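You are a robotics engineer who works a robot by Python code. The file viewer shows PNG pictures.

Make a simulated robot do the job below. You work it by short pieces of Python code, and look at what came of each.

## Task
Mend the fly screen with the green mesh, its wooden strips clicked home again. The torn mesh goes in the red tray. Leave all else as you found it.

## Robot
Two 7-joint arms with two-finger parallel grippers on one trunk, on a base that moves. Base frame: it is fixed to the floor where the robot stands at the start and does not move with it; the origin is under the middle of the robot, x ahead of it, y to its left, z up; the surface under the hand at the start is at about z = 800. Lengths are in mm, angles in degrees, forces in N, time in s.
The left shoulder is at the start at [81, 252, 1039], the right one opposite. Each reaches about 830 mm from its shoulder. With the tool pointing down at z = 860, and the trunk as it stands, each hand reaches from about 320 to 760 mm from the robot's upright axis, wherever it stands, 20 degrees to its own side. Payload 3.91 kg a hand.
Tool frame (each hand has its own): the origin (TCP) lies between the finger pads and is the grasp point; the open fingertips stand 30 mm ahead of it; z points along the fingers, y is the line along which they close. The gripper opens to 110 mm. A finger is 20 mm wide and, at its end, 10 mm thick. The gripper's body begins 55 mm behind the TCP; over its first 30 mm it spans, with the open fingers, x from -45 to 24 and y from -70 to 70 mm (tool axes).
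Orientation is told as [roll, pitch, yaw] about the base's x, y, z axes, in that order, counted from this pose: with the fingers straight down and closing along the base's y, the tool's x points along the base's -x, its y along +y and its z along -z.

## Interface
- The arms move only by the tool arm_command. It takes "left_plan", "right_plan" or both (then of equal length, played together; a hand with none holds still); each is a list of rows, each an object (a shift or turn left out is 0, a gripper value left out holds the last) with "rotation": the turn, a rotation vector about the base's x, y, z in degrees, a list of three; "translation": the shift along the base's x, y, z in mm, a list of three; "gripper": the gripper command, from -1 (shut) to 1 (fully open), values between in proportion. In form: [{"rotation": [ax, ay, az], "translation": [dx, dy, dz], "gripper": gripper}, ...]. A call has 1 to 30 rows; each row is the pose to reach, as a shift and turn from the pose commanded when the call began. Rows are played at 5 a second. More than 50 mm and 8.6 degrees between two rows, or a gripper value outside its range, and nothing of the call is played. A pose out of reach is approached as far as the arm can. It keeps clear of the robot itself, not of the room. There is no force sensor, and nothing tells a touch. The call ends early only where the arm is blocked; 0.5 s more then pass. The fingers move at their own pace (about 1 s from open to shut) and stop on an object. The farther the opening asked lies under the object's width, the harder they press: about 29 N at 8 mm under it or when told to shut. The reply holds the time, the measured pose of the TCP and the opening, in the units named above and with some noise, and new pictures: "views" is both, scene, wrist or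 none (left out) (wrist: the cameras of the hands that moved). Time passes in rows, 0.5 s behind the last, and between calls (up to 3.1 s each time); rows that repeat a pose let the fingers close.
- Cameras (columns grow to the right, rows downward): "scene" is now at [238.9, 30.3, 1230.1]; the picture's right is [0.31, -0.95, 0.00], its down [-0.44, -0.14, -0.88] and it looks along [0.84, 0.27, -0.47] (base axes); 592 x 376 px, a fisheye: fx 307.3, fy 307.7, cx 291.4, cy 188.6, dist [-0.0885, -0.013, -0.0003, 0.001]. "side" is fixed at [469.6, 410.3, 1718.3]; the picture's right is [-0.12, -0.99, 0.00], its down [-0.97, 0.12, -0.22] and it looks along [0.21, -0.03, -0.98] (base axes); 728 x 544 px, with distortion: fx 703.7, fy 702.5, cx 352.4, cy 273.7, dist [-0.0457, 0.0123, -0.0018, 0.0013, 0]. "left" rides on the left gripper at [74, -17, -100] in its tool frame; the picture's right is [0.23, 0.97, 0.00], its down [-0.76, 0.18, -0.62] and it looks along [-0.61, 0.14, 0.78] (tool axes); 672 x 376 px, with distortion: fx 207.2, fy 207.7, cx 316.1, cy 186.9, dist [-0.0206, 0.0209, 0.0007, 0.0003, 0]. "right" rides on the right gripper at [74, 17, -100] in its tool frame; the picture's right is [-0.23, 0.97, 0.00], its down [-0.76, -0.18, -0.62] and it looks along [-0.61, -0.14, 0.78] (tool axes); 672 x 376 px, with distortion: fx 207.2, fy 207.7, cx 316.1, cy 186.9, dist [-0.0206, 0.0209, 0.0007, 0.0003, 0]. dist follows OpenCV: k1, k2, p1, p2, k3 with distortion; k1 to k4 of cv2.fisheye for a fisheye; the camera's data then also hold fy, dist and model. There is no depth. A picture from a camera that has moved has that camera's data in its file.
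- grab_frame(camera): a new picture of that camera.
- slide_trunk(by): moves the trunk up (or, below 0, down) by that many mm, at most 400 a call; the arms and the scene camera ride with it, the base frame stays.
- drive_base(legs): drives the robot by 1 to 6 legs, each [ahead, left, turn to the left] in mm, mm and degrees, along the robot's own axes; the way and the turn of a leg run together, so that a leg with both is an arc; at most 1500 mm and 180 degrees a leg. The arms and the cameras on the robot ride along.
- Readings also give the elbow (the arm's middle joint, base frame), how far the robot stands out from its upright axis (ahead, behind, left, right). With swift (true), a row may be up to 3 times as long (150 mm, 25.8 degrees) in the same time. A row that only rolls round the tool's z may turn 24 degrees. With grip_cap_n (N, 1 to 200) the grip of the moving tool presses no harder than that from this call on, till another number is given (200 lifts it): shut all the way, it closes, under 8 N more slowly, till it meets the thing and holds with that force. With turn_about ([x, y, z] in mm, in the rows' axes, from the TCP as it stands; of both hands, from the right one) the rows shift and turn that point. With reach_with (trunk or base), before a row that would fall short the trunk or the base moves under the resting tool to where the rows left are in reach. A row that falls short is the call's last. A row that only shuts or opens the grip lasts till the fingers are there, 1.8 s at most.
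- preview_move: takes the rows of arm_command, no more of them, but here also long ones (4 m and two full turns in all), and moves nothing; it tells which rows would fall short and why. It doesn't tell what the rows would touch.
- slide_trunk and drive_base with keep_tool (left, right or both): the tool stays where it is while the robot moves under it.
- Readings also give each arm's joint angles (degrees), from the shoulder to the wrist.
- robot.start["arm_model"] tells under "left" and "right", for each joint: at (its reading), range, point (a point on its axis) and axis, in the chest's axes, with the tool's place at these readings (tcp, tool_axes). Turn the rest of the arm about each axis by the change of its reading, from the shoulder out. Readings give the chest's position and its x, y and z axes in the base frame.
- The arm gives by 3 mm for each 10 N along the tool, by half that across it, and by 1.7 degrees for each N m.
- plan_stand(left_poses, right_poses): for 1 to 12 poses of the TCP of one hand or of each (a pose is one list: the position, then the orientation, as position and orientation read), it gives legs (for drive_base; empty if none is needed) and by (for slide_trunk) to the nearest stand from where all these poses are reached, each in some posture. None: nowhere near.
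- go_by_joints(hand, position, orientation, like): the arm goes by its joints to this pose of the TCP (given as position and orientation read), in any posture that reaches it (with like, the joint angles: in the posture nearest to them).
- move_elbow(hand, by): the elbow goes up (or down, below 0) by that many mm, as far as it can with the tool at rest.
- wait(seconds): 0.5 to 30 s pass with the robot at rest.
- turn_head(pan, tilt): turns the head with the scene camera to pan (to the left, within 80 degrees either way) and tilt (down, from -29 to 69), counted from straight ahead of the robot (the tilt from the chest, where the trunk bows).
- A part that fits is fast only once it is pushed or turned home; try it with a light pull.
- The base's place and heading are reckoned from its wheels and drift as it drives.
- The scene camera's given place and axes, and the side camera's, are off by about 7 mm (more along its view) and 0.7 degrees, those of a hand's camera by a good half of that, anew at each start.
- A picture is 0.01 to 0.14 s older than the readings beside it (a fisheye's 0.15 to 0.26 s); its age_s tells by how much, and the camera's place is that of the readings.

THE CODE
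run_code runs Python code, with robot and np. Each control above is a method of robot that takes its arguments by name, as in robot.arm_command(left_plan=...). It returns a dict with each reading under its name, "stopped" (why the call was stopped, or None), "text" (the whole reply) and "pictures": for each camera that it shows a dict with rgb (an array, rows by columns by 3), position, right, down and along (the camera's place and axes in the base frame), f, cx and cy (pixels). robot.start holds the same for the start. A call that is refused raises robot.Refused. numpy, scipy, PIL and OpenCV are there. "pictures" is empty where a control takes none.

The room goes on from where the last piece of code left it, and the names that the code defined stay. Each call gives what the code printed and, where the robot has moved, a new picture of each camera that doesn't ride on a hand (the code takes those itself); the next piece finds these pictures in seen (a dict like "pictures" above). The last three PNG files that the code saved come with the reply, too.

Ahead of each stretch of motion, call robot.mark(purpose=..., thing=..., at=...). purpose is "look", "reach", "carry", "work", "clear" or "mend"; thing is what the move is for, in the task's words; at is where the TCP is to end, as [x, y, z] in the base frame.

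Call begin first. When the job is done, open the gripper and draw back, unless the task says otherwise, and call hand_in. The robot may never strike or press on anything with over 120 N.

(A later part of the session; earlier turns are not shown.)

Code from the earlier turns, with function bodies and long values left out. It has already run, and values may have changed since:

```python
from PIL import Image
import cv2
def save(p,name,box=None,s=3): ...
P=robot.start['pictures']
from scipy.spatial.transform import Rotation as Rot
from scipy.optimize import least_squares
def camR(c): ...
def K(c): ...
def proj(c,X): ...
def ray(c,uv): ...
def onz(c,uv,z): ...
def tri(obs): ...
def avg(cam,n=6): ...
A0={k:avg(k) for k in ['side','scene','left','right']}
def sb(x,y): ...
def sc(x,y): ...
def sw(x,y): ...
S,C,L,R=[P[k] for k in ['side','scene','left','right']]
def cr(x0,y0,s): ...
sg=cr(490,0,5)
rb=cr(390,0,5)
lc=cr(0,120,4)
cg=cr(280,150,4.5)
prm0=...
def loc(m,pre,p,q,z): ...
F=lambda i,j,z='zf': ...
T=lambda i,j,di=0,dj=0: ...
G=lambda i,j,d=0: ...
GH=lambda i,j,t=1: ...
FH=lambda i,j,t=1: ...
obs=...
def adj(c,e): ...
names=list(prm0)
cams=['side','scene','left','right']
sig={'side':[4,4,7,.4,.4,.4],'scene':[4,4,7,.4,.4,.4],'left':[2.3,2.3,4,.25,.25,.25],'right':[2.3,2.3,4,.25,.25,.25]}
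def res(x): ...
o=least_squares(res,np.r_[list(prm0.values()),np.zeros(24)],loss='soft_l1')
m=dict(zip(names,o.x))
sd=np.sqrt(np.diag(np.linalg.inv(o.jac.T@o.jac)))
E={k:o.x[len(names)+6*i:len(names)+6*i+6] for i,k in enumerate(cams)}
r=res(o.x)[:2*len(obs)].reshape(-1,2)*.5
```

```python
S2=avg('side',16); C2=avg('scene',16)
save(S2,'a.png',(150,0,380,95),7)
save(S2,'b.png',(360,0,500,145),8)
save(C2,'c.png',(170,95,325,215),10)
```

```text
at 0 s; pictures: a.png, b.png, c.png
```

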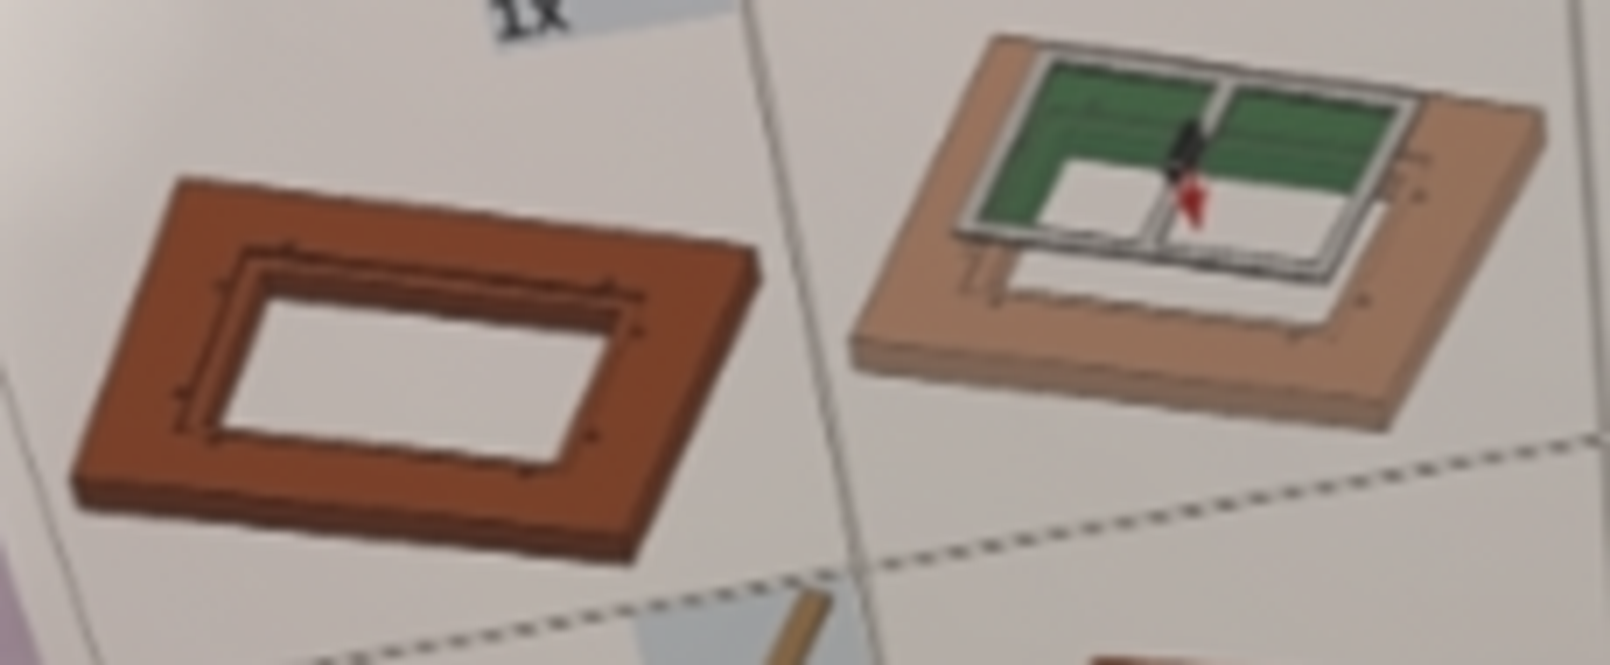

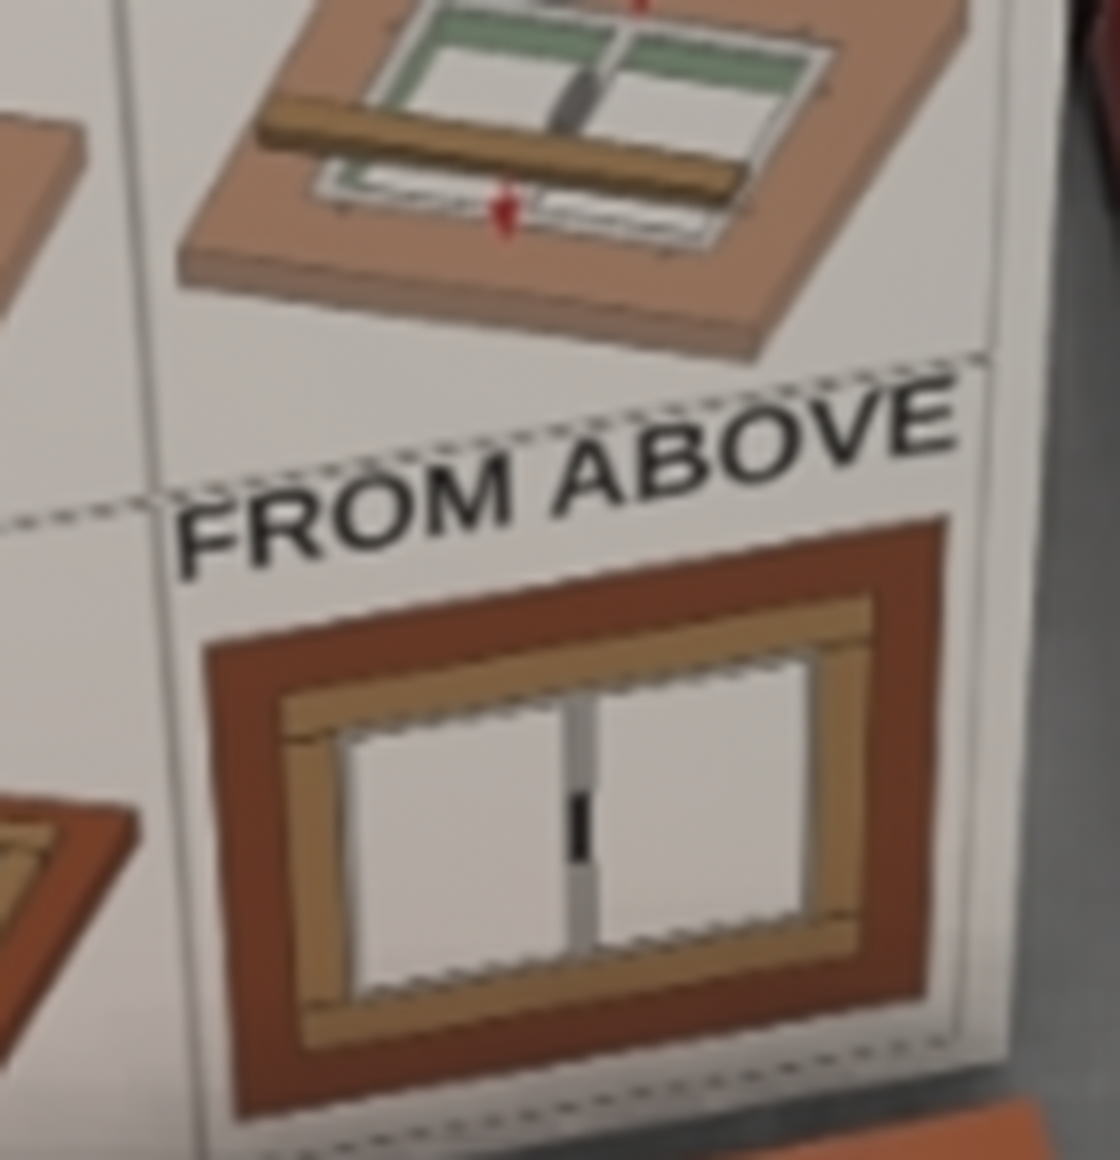

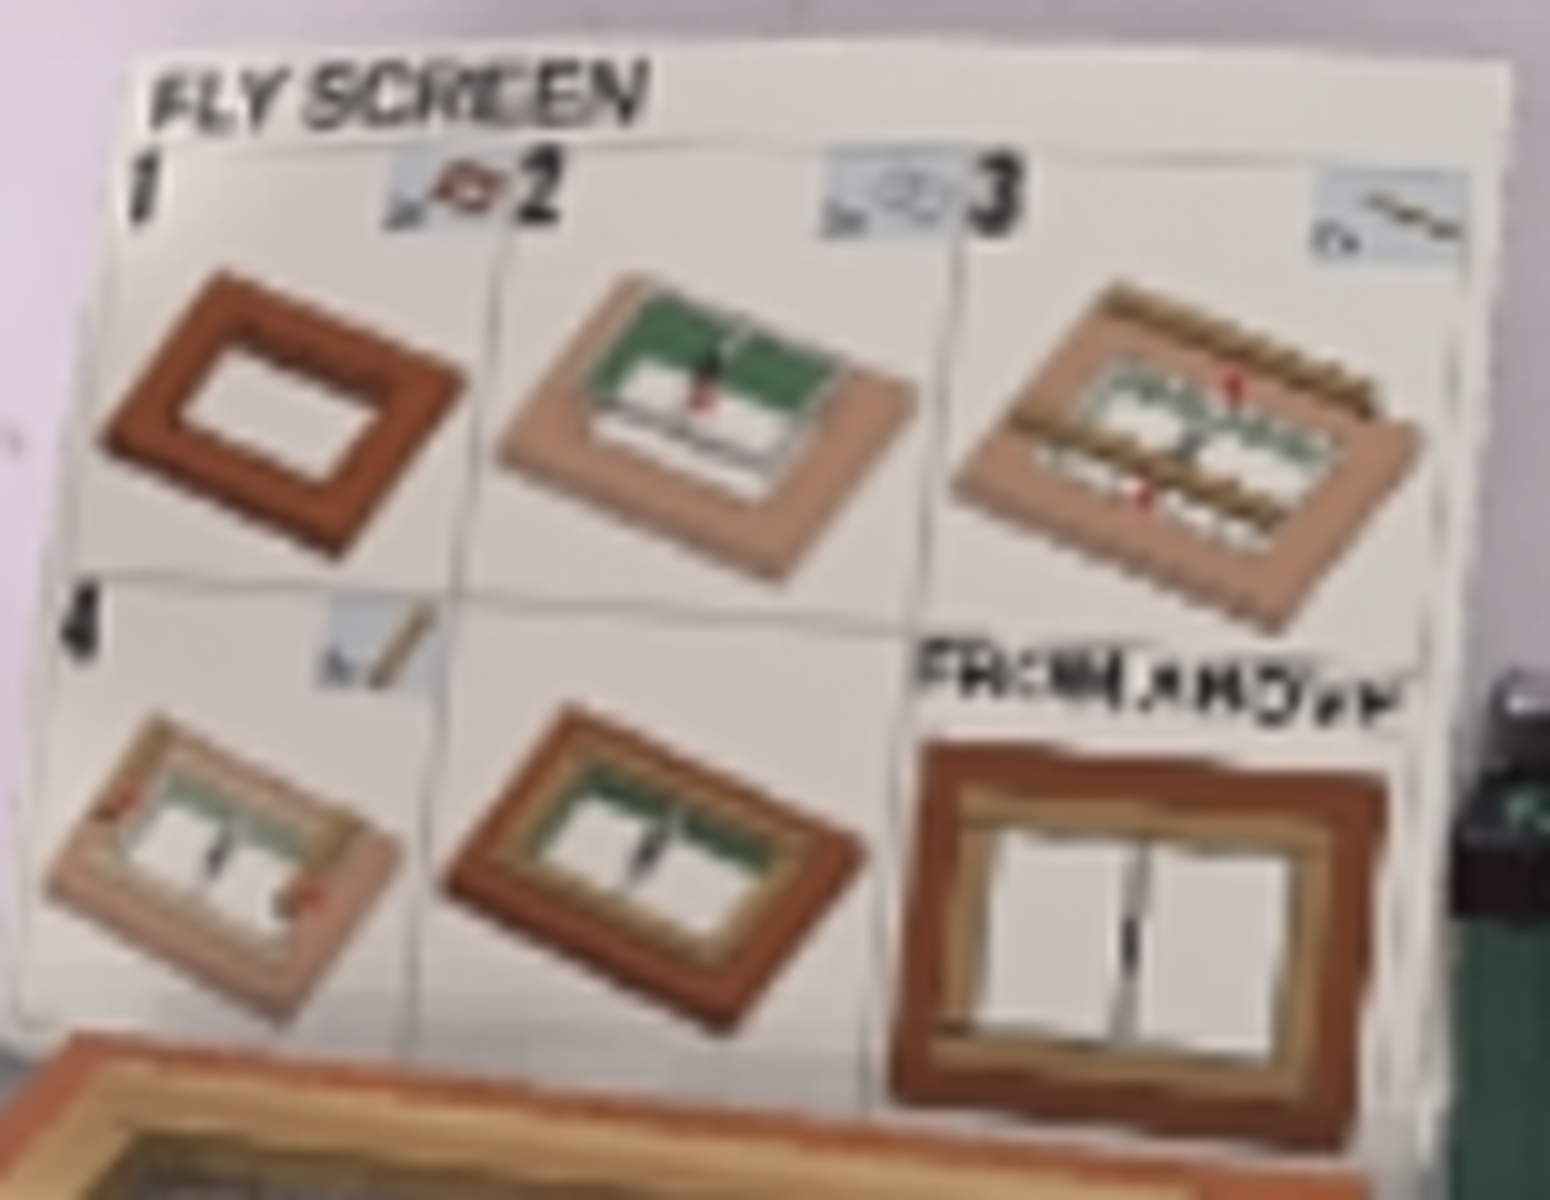

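```python
CA={k:adj(A0[k],E[k]) for k in cams}
def tof(X,m=m):
    X=np.atleast_2d(X); a=np.radians(m['fyaw']); d=X[:,:2]-[m['fx'],m['fy']]
    return np.c_[d[:,0]*np.cos(a)+d[:,1]*np.sin(a),-d[:,0]*np.sin(a)+d[:,1]*np.cos(a),X[:,2]]
np.set_printoptions(precision=1)
def show(n,X): print(n,np.round(X,1).tolist(),'frame:',np.round(tof(X),1).tolist())
show('table near-left',onz(CA['side'],[[213,438],[640,356],[168,130]],801))
show('table near-right',onz(CA['scene'],[cg(988,848),cg(805,220)],801))
show('table near-right R',onz(CA['right'],[sw(292,291)],801))
show('sheet base',onz(CA['side'],[[188,186],[486,132]],803))
show('tray nl',tri([(CA['side'],sg(225,635)),(CA['scene'],cg(243,295))])[0])
show('tray rim',onz(CA['scene'],[cg(243,295),cg(808,353),cg(748,172),cg(270,165)],832))
show('tray base',onz(CA['scene'],[cg(245,340),cg(795,400)],801))
# sheet plane from points seen in both
for n,a,b in [('FROM F',(1050/4+120,262/4),sc(762,347)),('4',(225/4+120,430/4),sc(340,335)),('1',(85/4+120,40/4),sc(372,118)),('br',(486,132),sc(1015,605))]:
    X,e=tri([(CA['side'],a),(CA['scene'],b)]); show(n,X); print(e)
show('green',np.array([m['gx'],m['gy'],806]))
# top view mosaic
def ortho(c,z,p0,p1,q0,q1,s=2,mm=None):
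    mm=mm or m
    ps=np.arange(p1,p0,-1/s); qs=np.arange(q1,q0,-1/s); Q,Pp=np.meshgrid(qs,ps)
    a=np.radians(mm['fyaw']); X=np.c_[mm['fx']+Pp.ravel()*np.cos(a)-Q.ravel()*np.sin(a),mm['fy']+Pp.ravel()*np.sin(a)+Q.ravel()*np.cos(a),np.full(Q.size,z)]
    uv=proj(c,X).astype(np.float32)
    return cv2.remap(c['rgb'],uv[:,0].reshape(Q.shape),uv[:,1].reshape(Q.shape),cv2.INTER_CUBIC)
Image.fromarray(ortho(CA['scene'],801,-300,450,-700,350,1.3)).save('a.png')
```

```text
table near-left [[471.9, 587.3, 801.0], [511.8, 20.3, 801.0], [901.9, 619.0, 801.0]] frame: [[-171.3, 262.2, 801.0], [-190.1, -305.9, 801.0], [259.6, 249.3, 801.0]]
table near-right [[534.7, -287.0, 801.0], [1076.9, -256.9, 801.0]] frame: [[-199.1, -614.0, 801.0], [343.3, -639.9, 801.0]]
table near-right R [[537.6, -283.8, 801.0]] frame: [[-195.9, -611.1, 801.0]]
sheet base [[814.7, 595.7, 803.0], [846.7, 174.8, 803.0]] frame: [[170.5, 235.1, 803.0], [159.0, -186.8, 803.0]]
tray nl [835.1, 115.1, 832.3] frame: [[141.2, -245.0, 832.3]]
tray rim [[835.4, 115.2, 832.0], [857.1, -210.0, 832.0], [1074.5, -202.4, 832.0], [984.8, 126.2, 832.0]] frame: [[141.5, -244.9, 832.0], [129.5, -570.6, 832.0], [346.5, -585.6, 832.0], [291.3, -249.4, 832.0]]
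tray base [[838.6, 112.6, 801.0], [855.0, -211.1, 801.0]] frame: [[144.4, -247.9, 801.0], [127.3, -571.5, 801.0]]
FROM F [899.0, 320.2, 925.7] frame: [[225.9, -47.6, 925.7]]
[array([ 0.2, -0.2]), array([-0.1,  0.1])]
4 [875.4, 581.5, 917.3] frame: [[229.4, 214.8, 917.3]]
[array([-0.5,  0.6]), array([ 0.3, -0.1])]
1 [940.3, 588.9, 1031.3] frame: [[294.8, 215.4, 1031.3]]
[array([ 0.1, -0.1]), array([-0.,  0.])]
br [840.9, 174.8, 827.4] frame: [[153.1, -186.2, 827.4]]
[array([ 4. , -3.3]), array([-2.5,  1.2])]
green [719.8, 18.3, 806.0] frame: [[16.6, -329.4, 806.0]]
at 0 s; pictures: a.png
```

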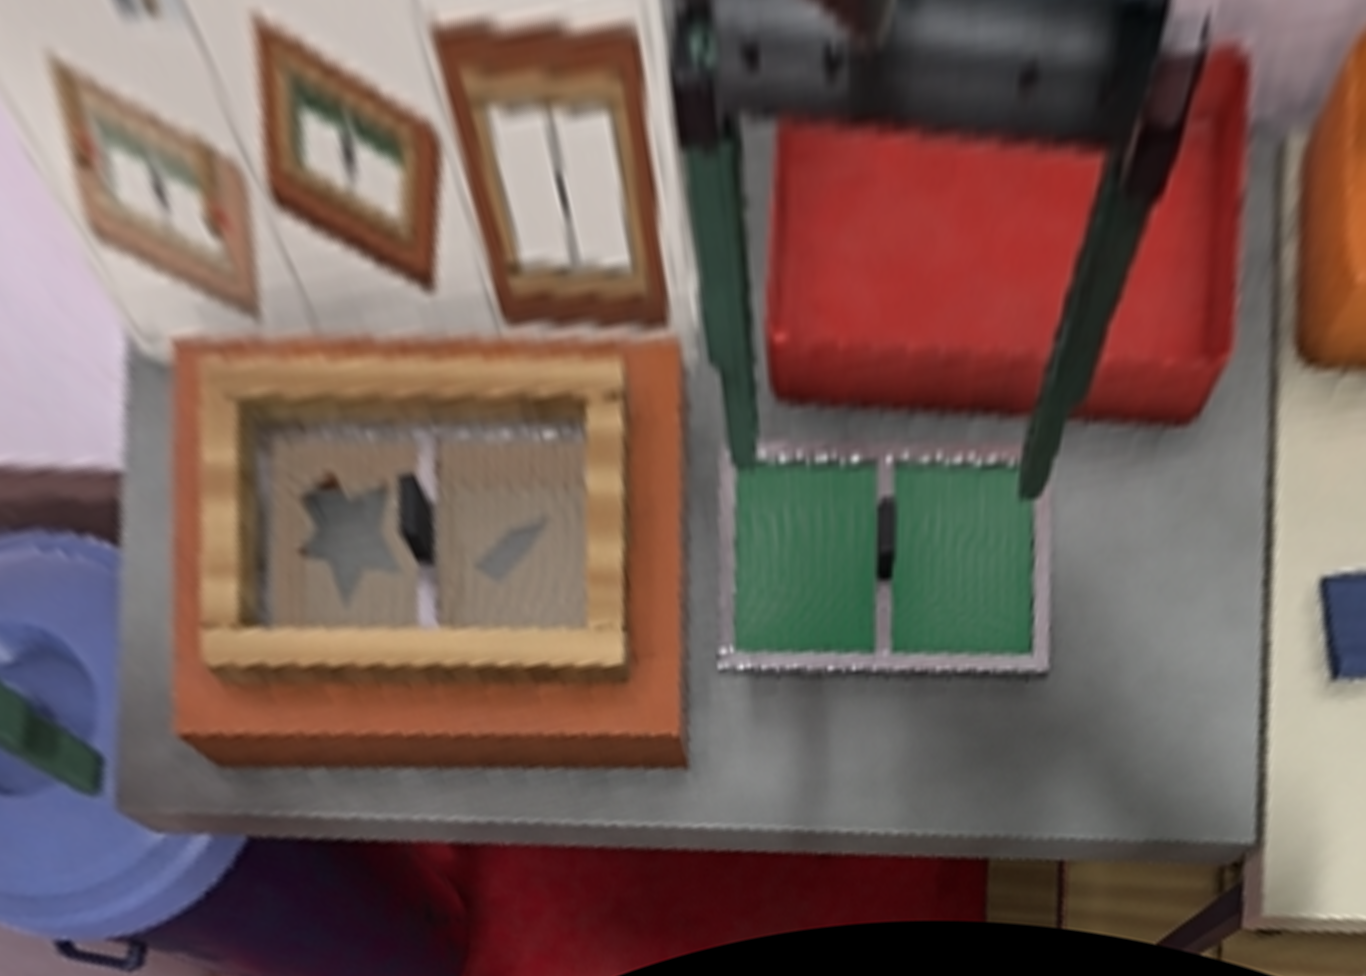

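```python
for z in [0,200,400]:
    print(z,onz(CA['side'],[[400,543],[550,543],[700,543]],z).round().tolist())
print('leg',onz(CA['side'],[[641,372],[727,358]],0), tri([(CA['side'],[641,372]),(CA['left'],sw(297,60)),(CA['right'],sw(540,130))]))
W=lambda p,q,z:loc(m,'f',p,q,z)
def pose(p,q,z,yaw): return list(W(p,q,z).round(1))+[0,0,round(m['fyaw']+yaw,1)]
for yl in [90,-90]:
    LP=[pose(0,160,864,0),pose(0,-160,864,0),pose(119,0,864,yl),pose(-119,0,864,yl),pose(119,0,920,yl)]
    RP=[pose(0,0,864,0),pose(0,0,930,0),pose(17,-329,838,0),pose(243,-413,842,-2),pose(243,-413,920,-2)]
    r=robot.plan_stand(left_poses=[[float(a) for a in p] for p in LP],right_poses=[[float(a) for a in p] for p in RP]); print(yl,r)
```

```text
0 [[185.0, 326.0, 0.0], [142.0, -23.0, 0.0], [97.0, -376.0, 0.0]]
200 [[218.0, 335.0, 200.0], [180.0, 27.0, 200.0], [140.0, -285.0, 200.0]]
400 [[251.0, 345.0, 400.0], [218.0, 78.0, 400.0], [183.0, -194.0, 400.0]]
leg [[ 509.9 -313.7    0. ]
 [ 517.6 -535.1    0. ]] (array([ 518.4, -306.1,   14.3]), [array([-1.3, -3.5]), array([-1.6, -2. ]), array([ 0.1, -1. ])])
90 {'stopped': None, 'text': 'legs: [[300.0, 225.0, 0.0], [0.0, 0.0, 15.0]]\nby: 100.0', 'legs': [[300.0, 225.0, 0.0], [0.0, 0.0, 15.0]], 'by': 100.0, 'pictures': {}}
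-90 {'stopped': None, 'text': 'legs: [[300.0, 225.0, 0.0], [0.0, 0.0, 15.0]]\nby: 100.0', 'legs': [[300.0, 225.0, 0.0], [0.0, 0.0, 15.0]], 'by': 100.0, 'pictures': {}}
at 0 s; pictures: scene, side
```

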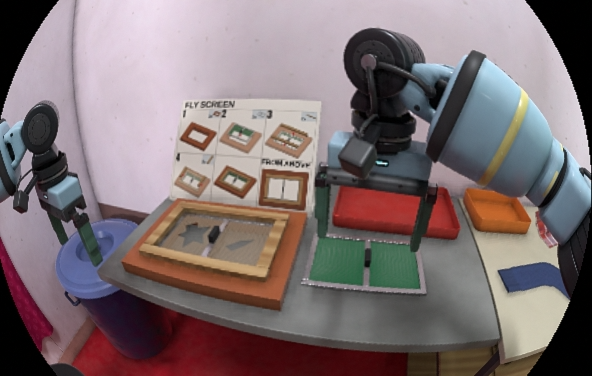

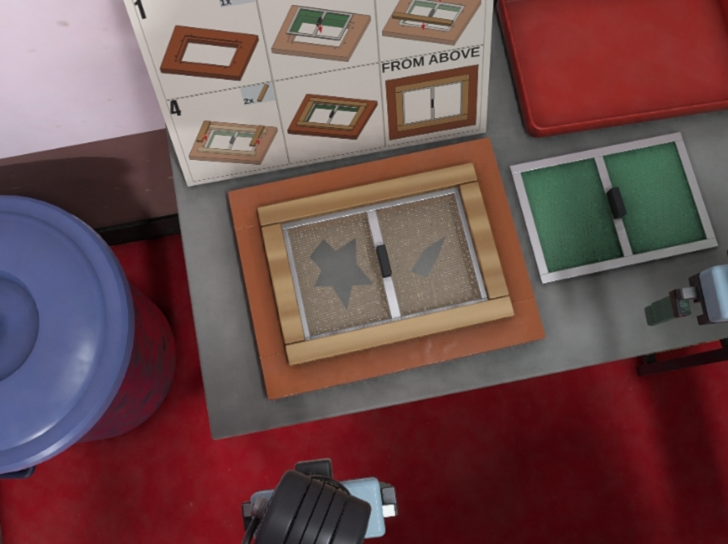

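```python
AM=robot.start['arm_model']
R0=np.diag([-1.,1,-1])
def Rtool(o): return Rot.from_euler('xyz',o,degrees=True).as_matrix()@R0
def fk(h,q,chest=None):
    a=AM[h]; Rm=np.eye(3); t=np.zeros(3); pts=[]
    for i in range(7):
        ax=np.array(a['axis'][i]); ax=ax/np.linalg.norm(ax); p=np.array(a['point'][i])
        pts.append(Rm@p+t)
        Ri=Rot.from_rotvec(ax*np.radians(q[i]-a['at'][i])).as_matrix()
        t=t+Rm@(p-Ri@p); Rm=Rm@Ri
    X=Rm@np.array(a['tcp'])+t; Rt=Rm@np.array(a['tool_axes']).T
    cp,ca=chest or (np.array(robot.start['chest position']),np.array(robot.start['chest axes']).T)
    return ca@X+cp, ca@Rt, np.array(pts)@ca.T+cp
print(fk('left',AM['left']['at']),fk('right',AM['right']['at']))
def chest_at(x,y,hd,dz=0):
    Z=Rot.from_euler('z',hd,degrees=True).as_matrix()
    return Z@(np.array(robot.start['chest position'])+[0,0,dz])+[x,y,0], Z@np.array(robot.start['chest axes']).T
def ik(h,pos,ori,q0,chest=None,w=0.02):
    rg=np.array(AM[h]['range']); Rt=Rtool(ori)
    def f(q):
        X,Rq,_=fk(h,q,chest)
        return np.r_[X-pos,np.degrees(Rot.from_matrix(Rq@Rt.T).as_rotvec())*3,w*(q-q0),.05*np.maximum(0,15-np.minimum(q-rg[:,0],rg[:,1]-q))]
    o=least_squares(f,np.clip(q0,rg[:,0]+1,rg[:,1]-1),bounds=(rg[:,0],rg[:,1]),max_nfev=60)
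    return o.x,np.linalg.norm(f(o.x)[:6])
def trial(ch,LP,RP):
    for h,PS in [('left',LP),('right',RP)]:
        q=np.array(AM[h]['at'])
        for p in PS:
            q,e=ik(h,np.array(p[:3]),p[3:],q,ch); print(h,tof(np.array(p[:3]))[0].round(),p[5],q.round(),round(e,1),'elbow',fk(h,q,ch)[2][3].round())
LP=[pose(0,160,864,0),pose(0,-160,864,0),pose(-119,0,864,-90),pose(119,0,864,-90)]
RP=[pose(0,-160,864,0),pose(0,0,864,0),pose(243,-413,842,-2),pose(17,-329,838,0)]
trial(chest_at(270,150,6),LP,RP)
```

```text
(array([394.8, 449.3, 992.4]), array([[-1., -0.,  0.],
       [-0.,  1.,  0.],
       [-0.,  0., -1.]]), array([[  80.2,  182. , 1039.2],
       [  80.2,  252. , 1039.2],
       [  83. ,  349.2, 1062.1],
       [ 118.3,  573.1, 1123.6],
       [ 215.3,  550.7, 1149. ],
       [ 394.8,  449.2, 1182.4],
       [ 394.8,  449.2, 1127.4]])) (array([ 540.2,   25.3, 1024.1]), array([[-1.,  0.,  0.],
       [ 0.,  1.,  0.],
       [-0.,  0., -1.]]), array([[  80.2, -182. , 1039.2],
       [  80.2, -252. , 1039.2],
       [ 177.7, -255.5, 1060.2],
       [ 404.7, -234.5, 1116.8],
       [ 466.6, -159.5, 1150. ],
       [ 540.1,   25.3, 1214.1],
       [ 540.1,   25.3, 1159.2]]))
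left [ -0. 160. 864.] 5.9 [ -6. 124.  32. 126. 104. -66.  53.] 0.0 elbow [ 440.  691. 1175.]
left [   0. -160.  864.] 5.9 [-55. 147.  90. 123.  89. -72.  90.] 74.5 elbow [ 601.  595. 1044.]
left [-119.   -0.  864.] -84.1 [-51. 138.  89. 144.  96. -89.  12.] 10.3 elbow [ 568.  636. 1062.]
left [119.   0. 864.] -84.1 [-52. 146.  87.  98.  93. -89. -27.] 0.0 elbow [ 597.  599. 1059.]
right [   0. -160.  864.] 5.9 [119.  16. -83. 110. -92.  97. -86.] 0.0 elbow [ 708. -121. 1019.]
right [  0.  -0. 864.] 5.9 [121. -12. -85.  81. -93.  95. -88.] 0.0 elbow [ 684.   37. 1029.]
right [ 243. -413.  842.] 3.9 [ 120.   31.  -85.   62.  -94.   92. -147.] 0.0 elbow [ 691. -203. 1025.]
right [  17. -329.  838.] 5.9 [ 118.   46.  -85.  122.  -93.   93. -103.] 0.0 elbow [ 650. -282. 1016.]
at 0 s; pictures: none, as the robot has not moved
```

```python
print('wall',onz(CA['left'],[sw(1015,270),sw(1100,125),sw(1185,0)],0).round().tolist())
print('curtain',onz(CA['left'],[sw(1200,160),sw(1478,205)],0).round().tolist(),ray(CA['left'],[sw(1200,160)]))
print('bin knob',tri([(CA['left'],sw(1003,458)),(CA['scene'],[91,259])]))
print('bin base',onz(CA['left'],[sw(900,220),sw(812,300)],0).round().tolist())
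print('bin lid',onz(CA['side'],[[132,310],[20,196],[0,474]],560).round().tolist())
RP=[pose(0,-160,864,0),pose(0,160,864,0),pose(0,160,900,0),pose(-119,0,864,90),pose(119,0,900,90),pose(0,0,930,0),pose(243,-413,930,-2),pose(243,-413,842,-2),pose(17,-329,838,0)]
for st in [(250,300,6),(250,260,15),(230,280,10),(250,220,15)]:
    print(st); trial(chest_at(*st),[],RP)
```

```text
wall [[561.0, 1280.0, 0.0], [263.0, 1245.0, 0.0], [87.0, 1236.0, 0.0]]
curtain [[275.0, 1489.0, 0.0], [257.0, 2075.0, 0.0]] [[-0.   0.7 -0.7]]
bin knob (array([634.8, 926.5, 623. ]), [array([-2.3, -9.7]), array([-0.4, -7.9])])
bin base [[520.0, 948.0, 0.0], [752.0, 827.0, 0.0]]
bin lid [[698.0, 753.0, 560.0], [922.0, 940.0, 560.0], [453.0, 982.0, 560.0]]
(250, 300, 6)
right [   0. -160.  864.] 5.9 [118.  43. -81. 124. -90.  96. -99.] 0.0 elbow [ 640. -118. 1020.]
right [ -0. 160. 864.] 5.9 [122. -13. -85.  78. -93.  95. -89.] 0.0 elbow [ 660.  196. 1031.]
right [ -0. 160. 900.] 5.9 [126. -13. -83.  77. -89.  97. -89.] 0.0 elbow [ 659.  197. 1054.]
right [-119.   -0.  864.] 95.9 [ 121.   11.  -85.  128.  -90.   95. -153.] 0.0 elbow [ 690.   58. 1025.]
right [119.   0. 900.] 95.9 [ 135.   13.  -97.   95.  -90.   83. -172.] 61.9 elbow [ 684.   48. 1103.]
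right [  0.  -0. 930.] 5.9 [145.  14. -99. 106. -71.  81. -91.] 0.0 elbow [ 668.   38. 1157.]
right [ 243. -413.  930.] 3.9 [ 137.   37. -104.   47.  -79.   93. -169.] 0.1 elbow [ 650.  -91. 1097.]
right [ 243. -413.  842.] 3.9 [ 128.   39. -102.   50.  -81.   85. -168.] 0.0 elbow [ 651.  -98. 1055.]
right [  17. -329.  838.] 5.9 [ 132.   69. -102.  121.  -89.   85. -128.] 0.0 elbow [ 533. -225. 1055.]
(250, 260, 15)
right [   0. -160.  864.] 5.9 [118.  49. -81. 129. -90.  96. -90.] 0.0 elbow [ 686. -122. 1022.]
right [ -0. 160. 864.] 5.9 [122.  -8. -85.  78. -93.  95. -84.] 0.0 elbow [ 686.  197. 1030.]
right [ -0. 160. 900.] 5.9 [125.  -9. -82.  78. -90.  97. -84.] 0.0 elbow [ 685.  199. 1050.]
right [-119.   -0.  864.] 95.9 [ 120.   13.  -84.  128.  -90.   96. -146.] 0.0 elbow [ 724.   78. 1020.]
right [119.   0. 900.] 95.9 [ 131.   19.  -92.   96.  -90.   89. -172.] 46.7 elbow [ 724.   45. 1083.]
right [  0.  -0. 930.] 5.9 [141.  19. -94. 109. -74.  86. -82.] 0.0 elbow [ 714.   39. 1132.]
right [ 243. -413.  930.] 3.9 [ 139.   54. -101.   65.  -82.   95. -158.] 0.0 elbow [ 666. -148. 1091.]
right [ 243. -413.  842.] 3.9 [ 130.   55. -103.   67.  -84.   85. -157.] 0.0 elbow [ 667. -153. 1057.]
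right [  17. -329.  838.] 5.9 [ 133.   79. -102.  129.  -91.   86. -120.] 0.0 elbow [ 566. -248. 1048.]
(230, 280, 10)
right [   0. -160.  864.] 5.9 [118.  45. -81. 122. -90.  96. -98.] 0.0 elbow [ 643. -119. 1020.]
right [ -0. 160. 864.] 5.9 [122. -11. -85.  74. -93.  95. -91.] 0.0 elbow [ 651.  196. 1031.]
right [ -0. 160. 900.] 5.9 [125. -12. -83.  73. -90.  97. -91.] 0.0 elbow [ 650.  197. 1053.]
right [-119.   -0.  864.] 95.9 [ 120.   13.  -84.  125.  -90.   96. -154.] 0.0 elbow [ 686.   56. 1023.]
right [119.   0. 900.] 95.9 [ 136.   15.  -98.   93.  -90.   83. -172.] 63.2 elbow [ 680.   47. 1104.]
right [  0.  -0. 930.] 5.9 [ 145.   16. -100.  104.  -71.   82.  -91.] 0.0 elbow [ 666.   38. 1155.]
right [ 243. -413.  930.] 3.9 [ 137.   40. -105.   46.  -78.   93. -168.] 0.0 elbow [ 650.  -95. 1097.]
right [ 243. -413.  842.] 3.9 [ 129.   41. -104.   49.  -80.   85. -167.] 0.0 elbow [ 652. -102. 1055.]
right [  17. -329.  838.] 5.9 [ 133.   71. -103.  121.  -89.   85. -126.] 0.0 elbow [ 540. -230. 1055.]
(250, 220, 15)
right [   0. -160.  864.] 5.9 [118.  41. -81. 125. -90.  97. -87.] 0.0 elbow [ 704. -121. 1019.]
right [ -0. 160. 864.] 5.9 [122. -16. -86.  66. -93.  94. -89.] 0.0 elbow [ 662.  195. 1035.]
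right [ -0. 160. 900.] 5.9 [127. -16. -84.  65. -90.  96. -89.] 0.0 elbow [ 660.  196. 1058.]
right [-119.   -0.  864.] 95.9 [ 122.    7.  -86.  120.  -90.   94. -147.] 0.0 elbow [ 718.   73. 1030.]
right [119.   0. 900.] 95.9 [ 132.   13.  -92.   90.  -90.   88. -172.] 48.0 elbow [ 721.   40. 1084.]
right [  0.  -0. 930.] 5.9 [141.  12. -94. 102. -74.  86. -83.] 0.0 elbow [ 711.   39. 1133.]
right [ 243. -413.  930.] 3.9 [ 139.   50. -101.   67.  -81.   94. -153.] 0.0 elbow [ 675. -172. 1094.]
right [ 243. -413.  842.] 3.9 [ 130.   51. -103.   69.  -83.   84. -152.] 0.0 elbow [ 677. -176. 1060.]
right [  17. -329.  838.] 5.9 [ 133.   72. -103.  129.  -90.   85. -113.] 0.0 elbow [ 600. -264. 1055.]
at 0 s; pictures: none, as the robot has not moved
```

```python
st=(250,265,15)
def rel(p,st):
    Z=Rot.from_euler('z',-st[2],degrees=True).as_matrix()
    return Z@(np.array(p[:3])-[st[0],st[1],0]),p[5]-st[2]
route=[pose(0,132,930,0),pose(0,132,864,0),pose(0,160,880,0),pose(0,-160,900,0),pose(0,-160,864,0),pose(119,0,900,-90),pose(119,0,864,-90),pose(-119,0,900,-90),pose(-119,0,864,-90),pose(0,0,900,0),pose(0,0,864,0),pose(0,0,930,0),pose(243,-413,930,-2),pose(243,-413,842,-2),pose(17,-329,900,0),pose(17,-329,838,0)]
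p0=np.array(robot.start['right_position'])
rows=[]
for p in route:
    X,yw=rel(p,st); rows.append(dict(translation=[float(a) for a in X-p0],rotation=[0,0,float(yw)]))
print(robot.preview_move(right_plan=rows)['text'])
trial(chest_at(*st),[],route)
```

```text
every row is in reach
right [ -0. 132. 930.] 5.9 [128.  -3. -80.  85. -87. 100. -82.] 0.0 elbow [ 698.  174. 1067.]
right [ -0. 132. 864.] 5.9 [122.  -3. -86.  87. -92.  94. -82.] 0.0 elbow [ 701.  171. 1032.]
right [ -0. 160. 880.] 5.9 [124.  -8. -85.  80. -91.  95. -84.] 0.0 elbow [ 688.  198. 1042.]
right [   0. -160.  900.] 5.9 [123.  49. -79. 129. -84.  99. -90.] 0.0 elbow [ 685. -120. 1041.]
right [   0. -160.  864.] 5.9 [119.  50. -82. 130. -89.  96. -91.] 0.0 elbow [ 683. -122. 1023.]
right [119.   0. 900.] -84.1 [124.  18. -82.  87. -90.  98. -12.] 0.0 elbow [ 726.   57. 1048.]
right [119.   0. 864.] -84.1 [121.  18. -84.  87. -92.  95. -12.] 0.0 elbow [ 726.   55. 1030.]
right [-119.   -0.  900.] -84.1 [126.  14. -82. 128. -83.  95.  34.] 0.0 elbow [ 724.   78. 1059.]
right [-119.   -0.  864.] -84.1 [123.  14. -87. 129. -88.  93.  34.] 0.0 elbow [ 725.   78. 1037.]
right [  0.  -0. 900.] 5.9 [124.  20. -82. 111. -86.  98. -79.] 0.0 elbow [ 727.   44. 1046.]
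right [  0.  -0. 864.] 5.9 [121.  20. -84. 112. -91.  95. -80.] 0.0 elbow [ 727.   42. 1027.]
right [  0.  -0. 930.] 5.9 [127.  19. -79. 110. -83. 100. -80.] 0.0 elbow [ 726.   46. 1063.]
right [ 243. -413.  930.] 3.9 [ 129.   54.  -84.   65.  -92.  101. -158.] 0.0 elbow [ 668. -145. 1063.]
right [ 243. -413.  842.] 3.9 [ 120.   55.  -86.   67.  -92.   91. -158.] 0.0 elbow [ 665. -151. 1030.]
right [  17. -329.  900.] 5.9 [ 126.   79.  -82.  129.  -83.   97. -121.] 0.0 elbow [ 564. -244. 1047.]
right [  17. -329.  838.] 5.9 [ 119.   80.  -87.  129.  -92.   89. -121.] 0.0 elbow [ 561. -246. 1034.]
at 0 s; pictures: scene, side
```

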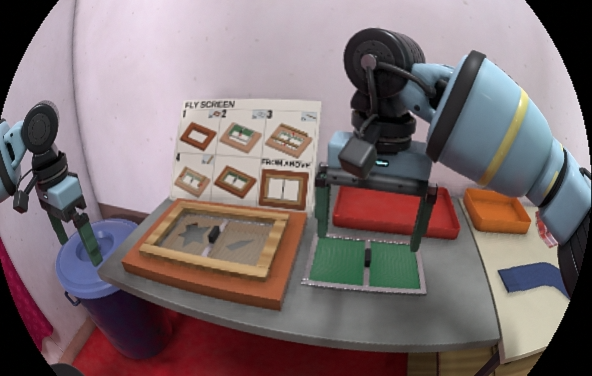

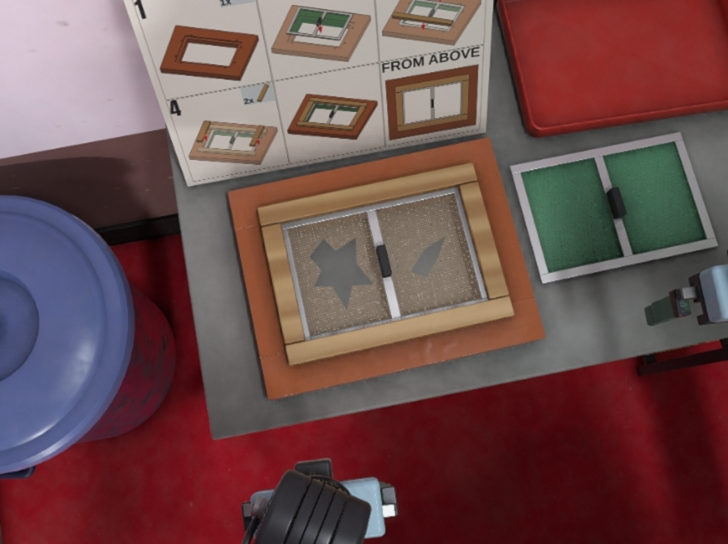

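```python
robot.mark(purpose="reach",thing="fly screen",at=[766,429,1023])
r=robot.drive_base(legs=[[283,231,15]])
print(r['text'])
last=r
B0=avg('right',4); save(B0,'a.png',None,2.2)
```

```text
clock: 3.0
left_position: [513.6, 805.8, 991.5]
left_orientation: [0.1, 0.0, 15.0]
left_width: 110.1
left_joint angles: [26.6, 103.3, 23.9, 114.4, 109.1, -99.2, 29.6]
left_elbow: [214.2, 855.4, 1126.0]
right_position: [762.6, 433.7, 1022.3]
right_orientation: [0.0, 0.0, 14.8]
right_width: 110.1
right_joint angles: [135.8, 2.0, -75.9, 67.8, -83.8, 107.8, -111.7]
right_elbow: [700.6, 147.6, 1116.4]
trunk travel left (down, up): [-300.0, 214.0]
robot x, y, heading: [246.2, 271.5, 14.6]
stands out: [589.0, 316.0, 647.0, 314.0]
chest position: [308.5, 286.5, 1049.8]
chest axes: [[0.805, 0.2128, -0.5537], [-0.2557, 0.9668, -0.0002], [0.5353, 0.1417, 0.8327]]
head pan, tilt: [18.0, 27.8]
at 3 s; pictures: scene, side, a.png
```

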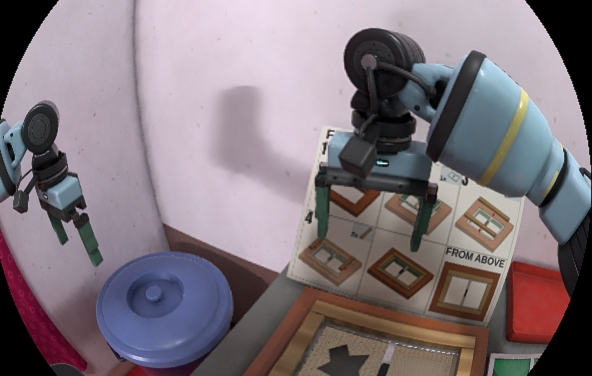

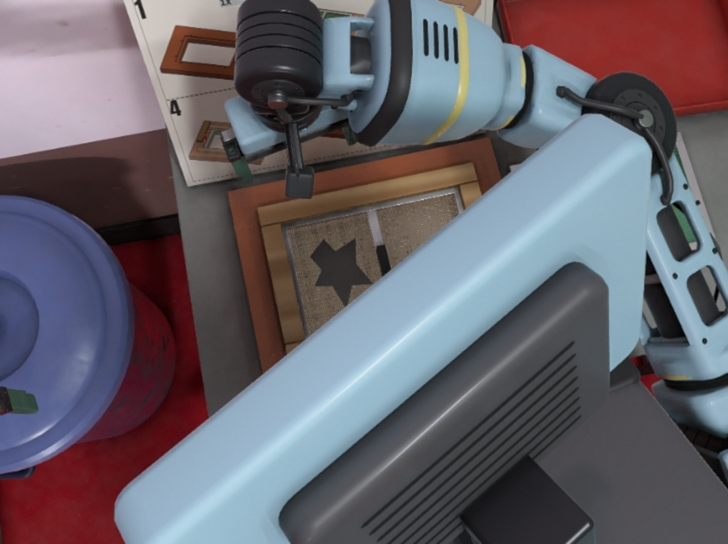

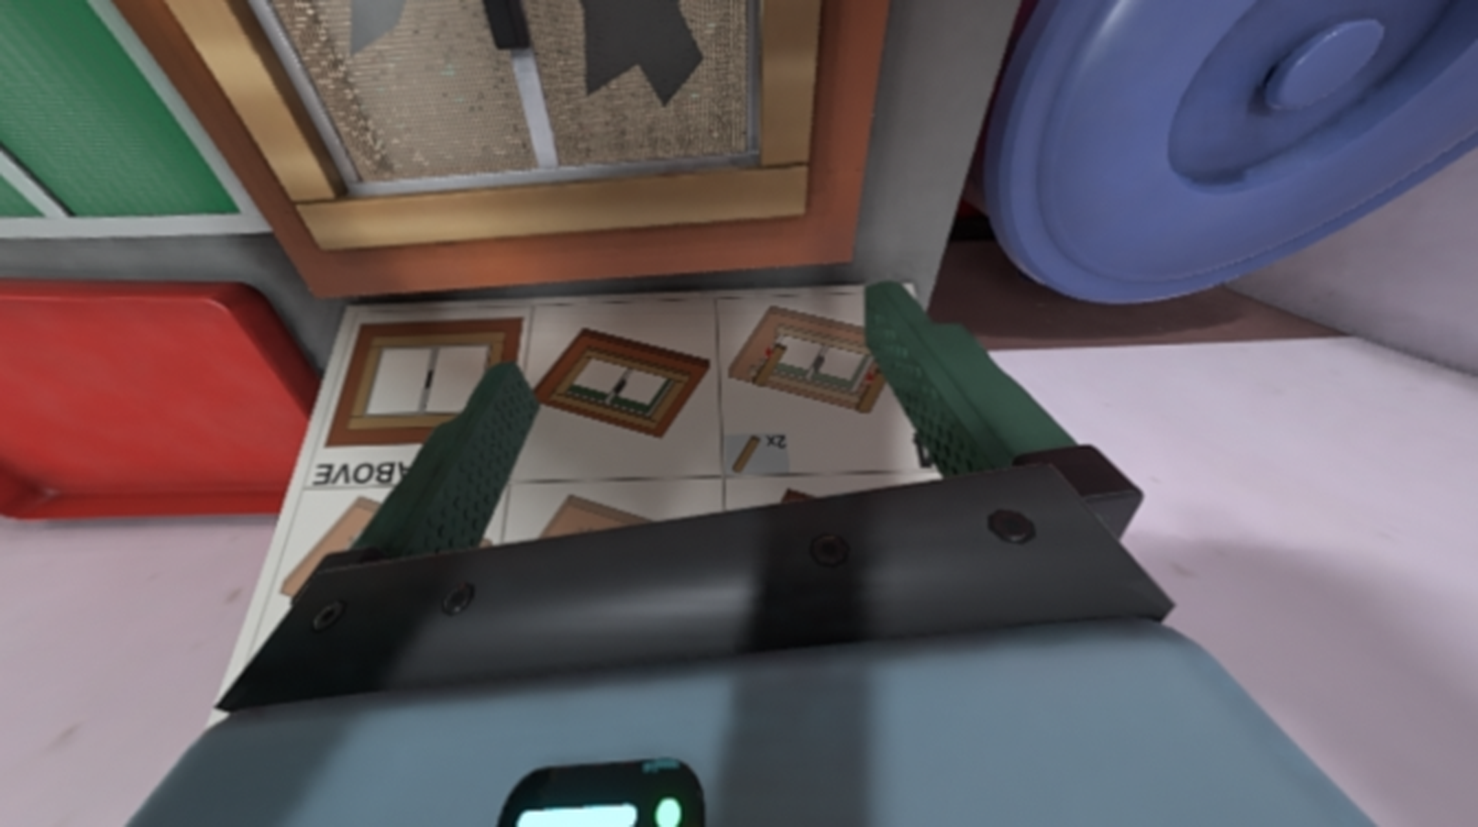

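```python
def mount(r,c,h='right'):
    Rt=Rtool(r[h+'_orientation']); return Rt.T@(c['position']-np.array(r[h+'_position'])), camR(c)@Rt
np.set_printoptions(precision=3)
print(mount(robot.start,A0['right'])); print(mount(last,B0))
g=robot.grab_frame(camera='right'); print(g.keys(), g['text'])
robot.mark(purpose="look",thing="fly screen",at=[763,434,1022])
r=robot.turn_head(pan=-14,tilt=60); print(r['text']); print({k:v for k,v in r['pictures']['scene'].items() if k!='rgb'})
```

```text
(array([  73.2,   18.2, -101.2]), array([[-0.228,  0.974, -0.002],
       [-0.761, -0.179, -0.624],
       [-0.608, -0.141,  0.781]]))
(array([  73.486,   17.037, -101.8  ]), array([[-0.226,  0.974, -0.   ],
       [-0.761, -0.177, -0.625],
       [-0.608, -0.141,  0.781]]))
dict_keys(['stopped', 'text', 'taken', 'pictures']) taken
clock: 4.4
left_position: [513.6, 805.9, 991.7]
left_orientation: [0.1, 0.0, 15.1]
left_width: 110.1
left_joint angles: [26.6, 103.3, 23.9, 114.3, 109.1, -99.2, 29.6]
left_elbow: [214.2, 855.4, 1126.0]
right_position: [762.7, 433.7, 1022.4]
right_orientation: [0.0, 0.0, 14.8]
right_width: 110.1
right_joint angles: [135.8, 2.0, -75.9, 67.8, -83.8, 107.8, -111.7]
right_elbow: [700.6, 147.6, 1116.4]
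trunk travel left (down, up): [-300.0, 214.0]
robot x, y, heading: [246.3, 271.7, 14.6]
stands out: [589.0, 316.0, 647.0, 314.0]
chest position: [308.5, 286.5, 1049.8]
chest axes: [[0.8051, 0.213, -0.5536], [-0.2557, 0.9668, 0.0], [0.5352, 0.1416, 0.8328]]
head pan, tilt: [-14.0, 60.0]
{'position': array([ 457.9,  308.5, 1181.4]), 'right': array([ 0.014, -1.   ,  0.   ]), 'down': array([-0.866, -0.012, -0.5  ]), 'along': array([ 0.5  ,  0.007, -0.866]), 'f': 307.3, 'cx': 291.4, 'cy': 188.6, 'fy': 307.7, 'dist': array([-0.088, -0.013, -0.   ,  0.001]), 'model': 'fisheye', 'age_s': 0.232}
at 4 s; pictures: scene, side
```

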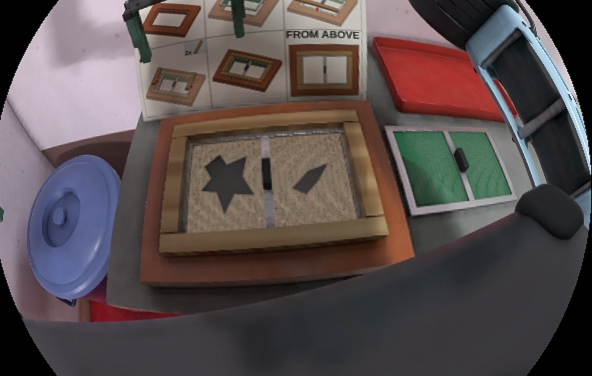

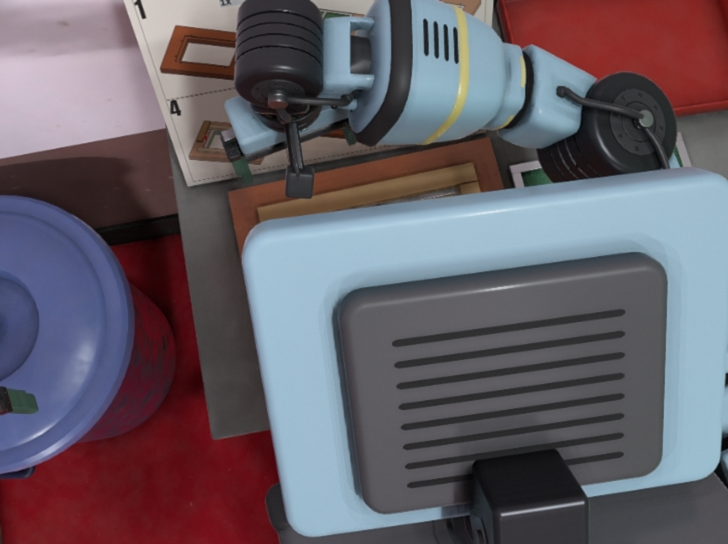

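```python
from PIL import ImageDraw
np.set_printoptions(precision=2)
C1=avg('scene',6); B0=avg('right',6)
def rect(m,pre,p0,p1,q0,q1,z):
    c=[loc(m,pre,p,q,z) for p,q in [(p0,q0),(p1,q0),(p1,q1),(p0,q1)]]
    return [(c[i],c[(i+1)%4]) for i in range(4)]
def model_edges(m):
    a,b,w=m['sa'],m['sb'],m['sw']
    e=rect(m,'f',-m['fa'],m['fa'],-m['fb'],m['fb'],m['zf'])+rect(m,'f',-a,a,-b,b,m['zs'])+rect(m,'f',-a+w,a-w,-b+w,b-w,m['zs'])
    e+=rect(m,'g',-m['ga'],m['ga'],-m['gb'],m['gb'],m['zg'])+rect(m,'g',-m['ga']+m['gw'],m['ga']-m['gw'],-m['gb']+m['gw'],m['gb']-m['gw'],m['zg'])
    e+=rect(m,'f',-m['hl'],m['hl'],-m['hw'],m['hw'],m['zm']+m['hh'])+rect(m,'g',-m['hl'],m['hl'],-m['hw'],m['hw'],m['zg']+m['hh'])
    return e
def overlay(c,edges,name,box=None,s=3,col=(0,255,255)):
    H,Wd=c['rgb'].shape[:2]; box=box or (0,0,Wd,H)
    im=Image.fromarray(c['rgb']).crop(box); im=im.resize((int(im.width*s),int(im.height*s)),Image.LANCZOS); d=ImageDraw.Draw(im)
    for a,b in edges:
        n=max(3,int(np.linalg.norm(a-b)/2.5)); X=np.linspace(a,b,n); Y=(X-c['position'])@camR(c).T
        X=X[(Y[:,2]>10)&(np.hypot(Y[:,0],Y[:,1])<2.1*Y[:,2])]
        if len(X)==0: continue
        for u,v in (proj(c,X)-box[:2]+.5)*s-.5: d.ellipse([u-1,v-1,u+1,v+1],fill=col)
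    im.save(name)
overlay(adj(C1,E['scene']),model_edges(m),'a.png',(120,80,540,300),3.7)
overlay(adj(B0,E['right']),model_edges(m),'b.png',(0,0,440,160),3.6)
```

```text
at 4 s; pictures: a.png, b.png
```

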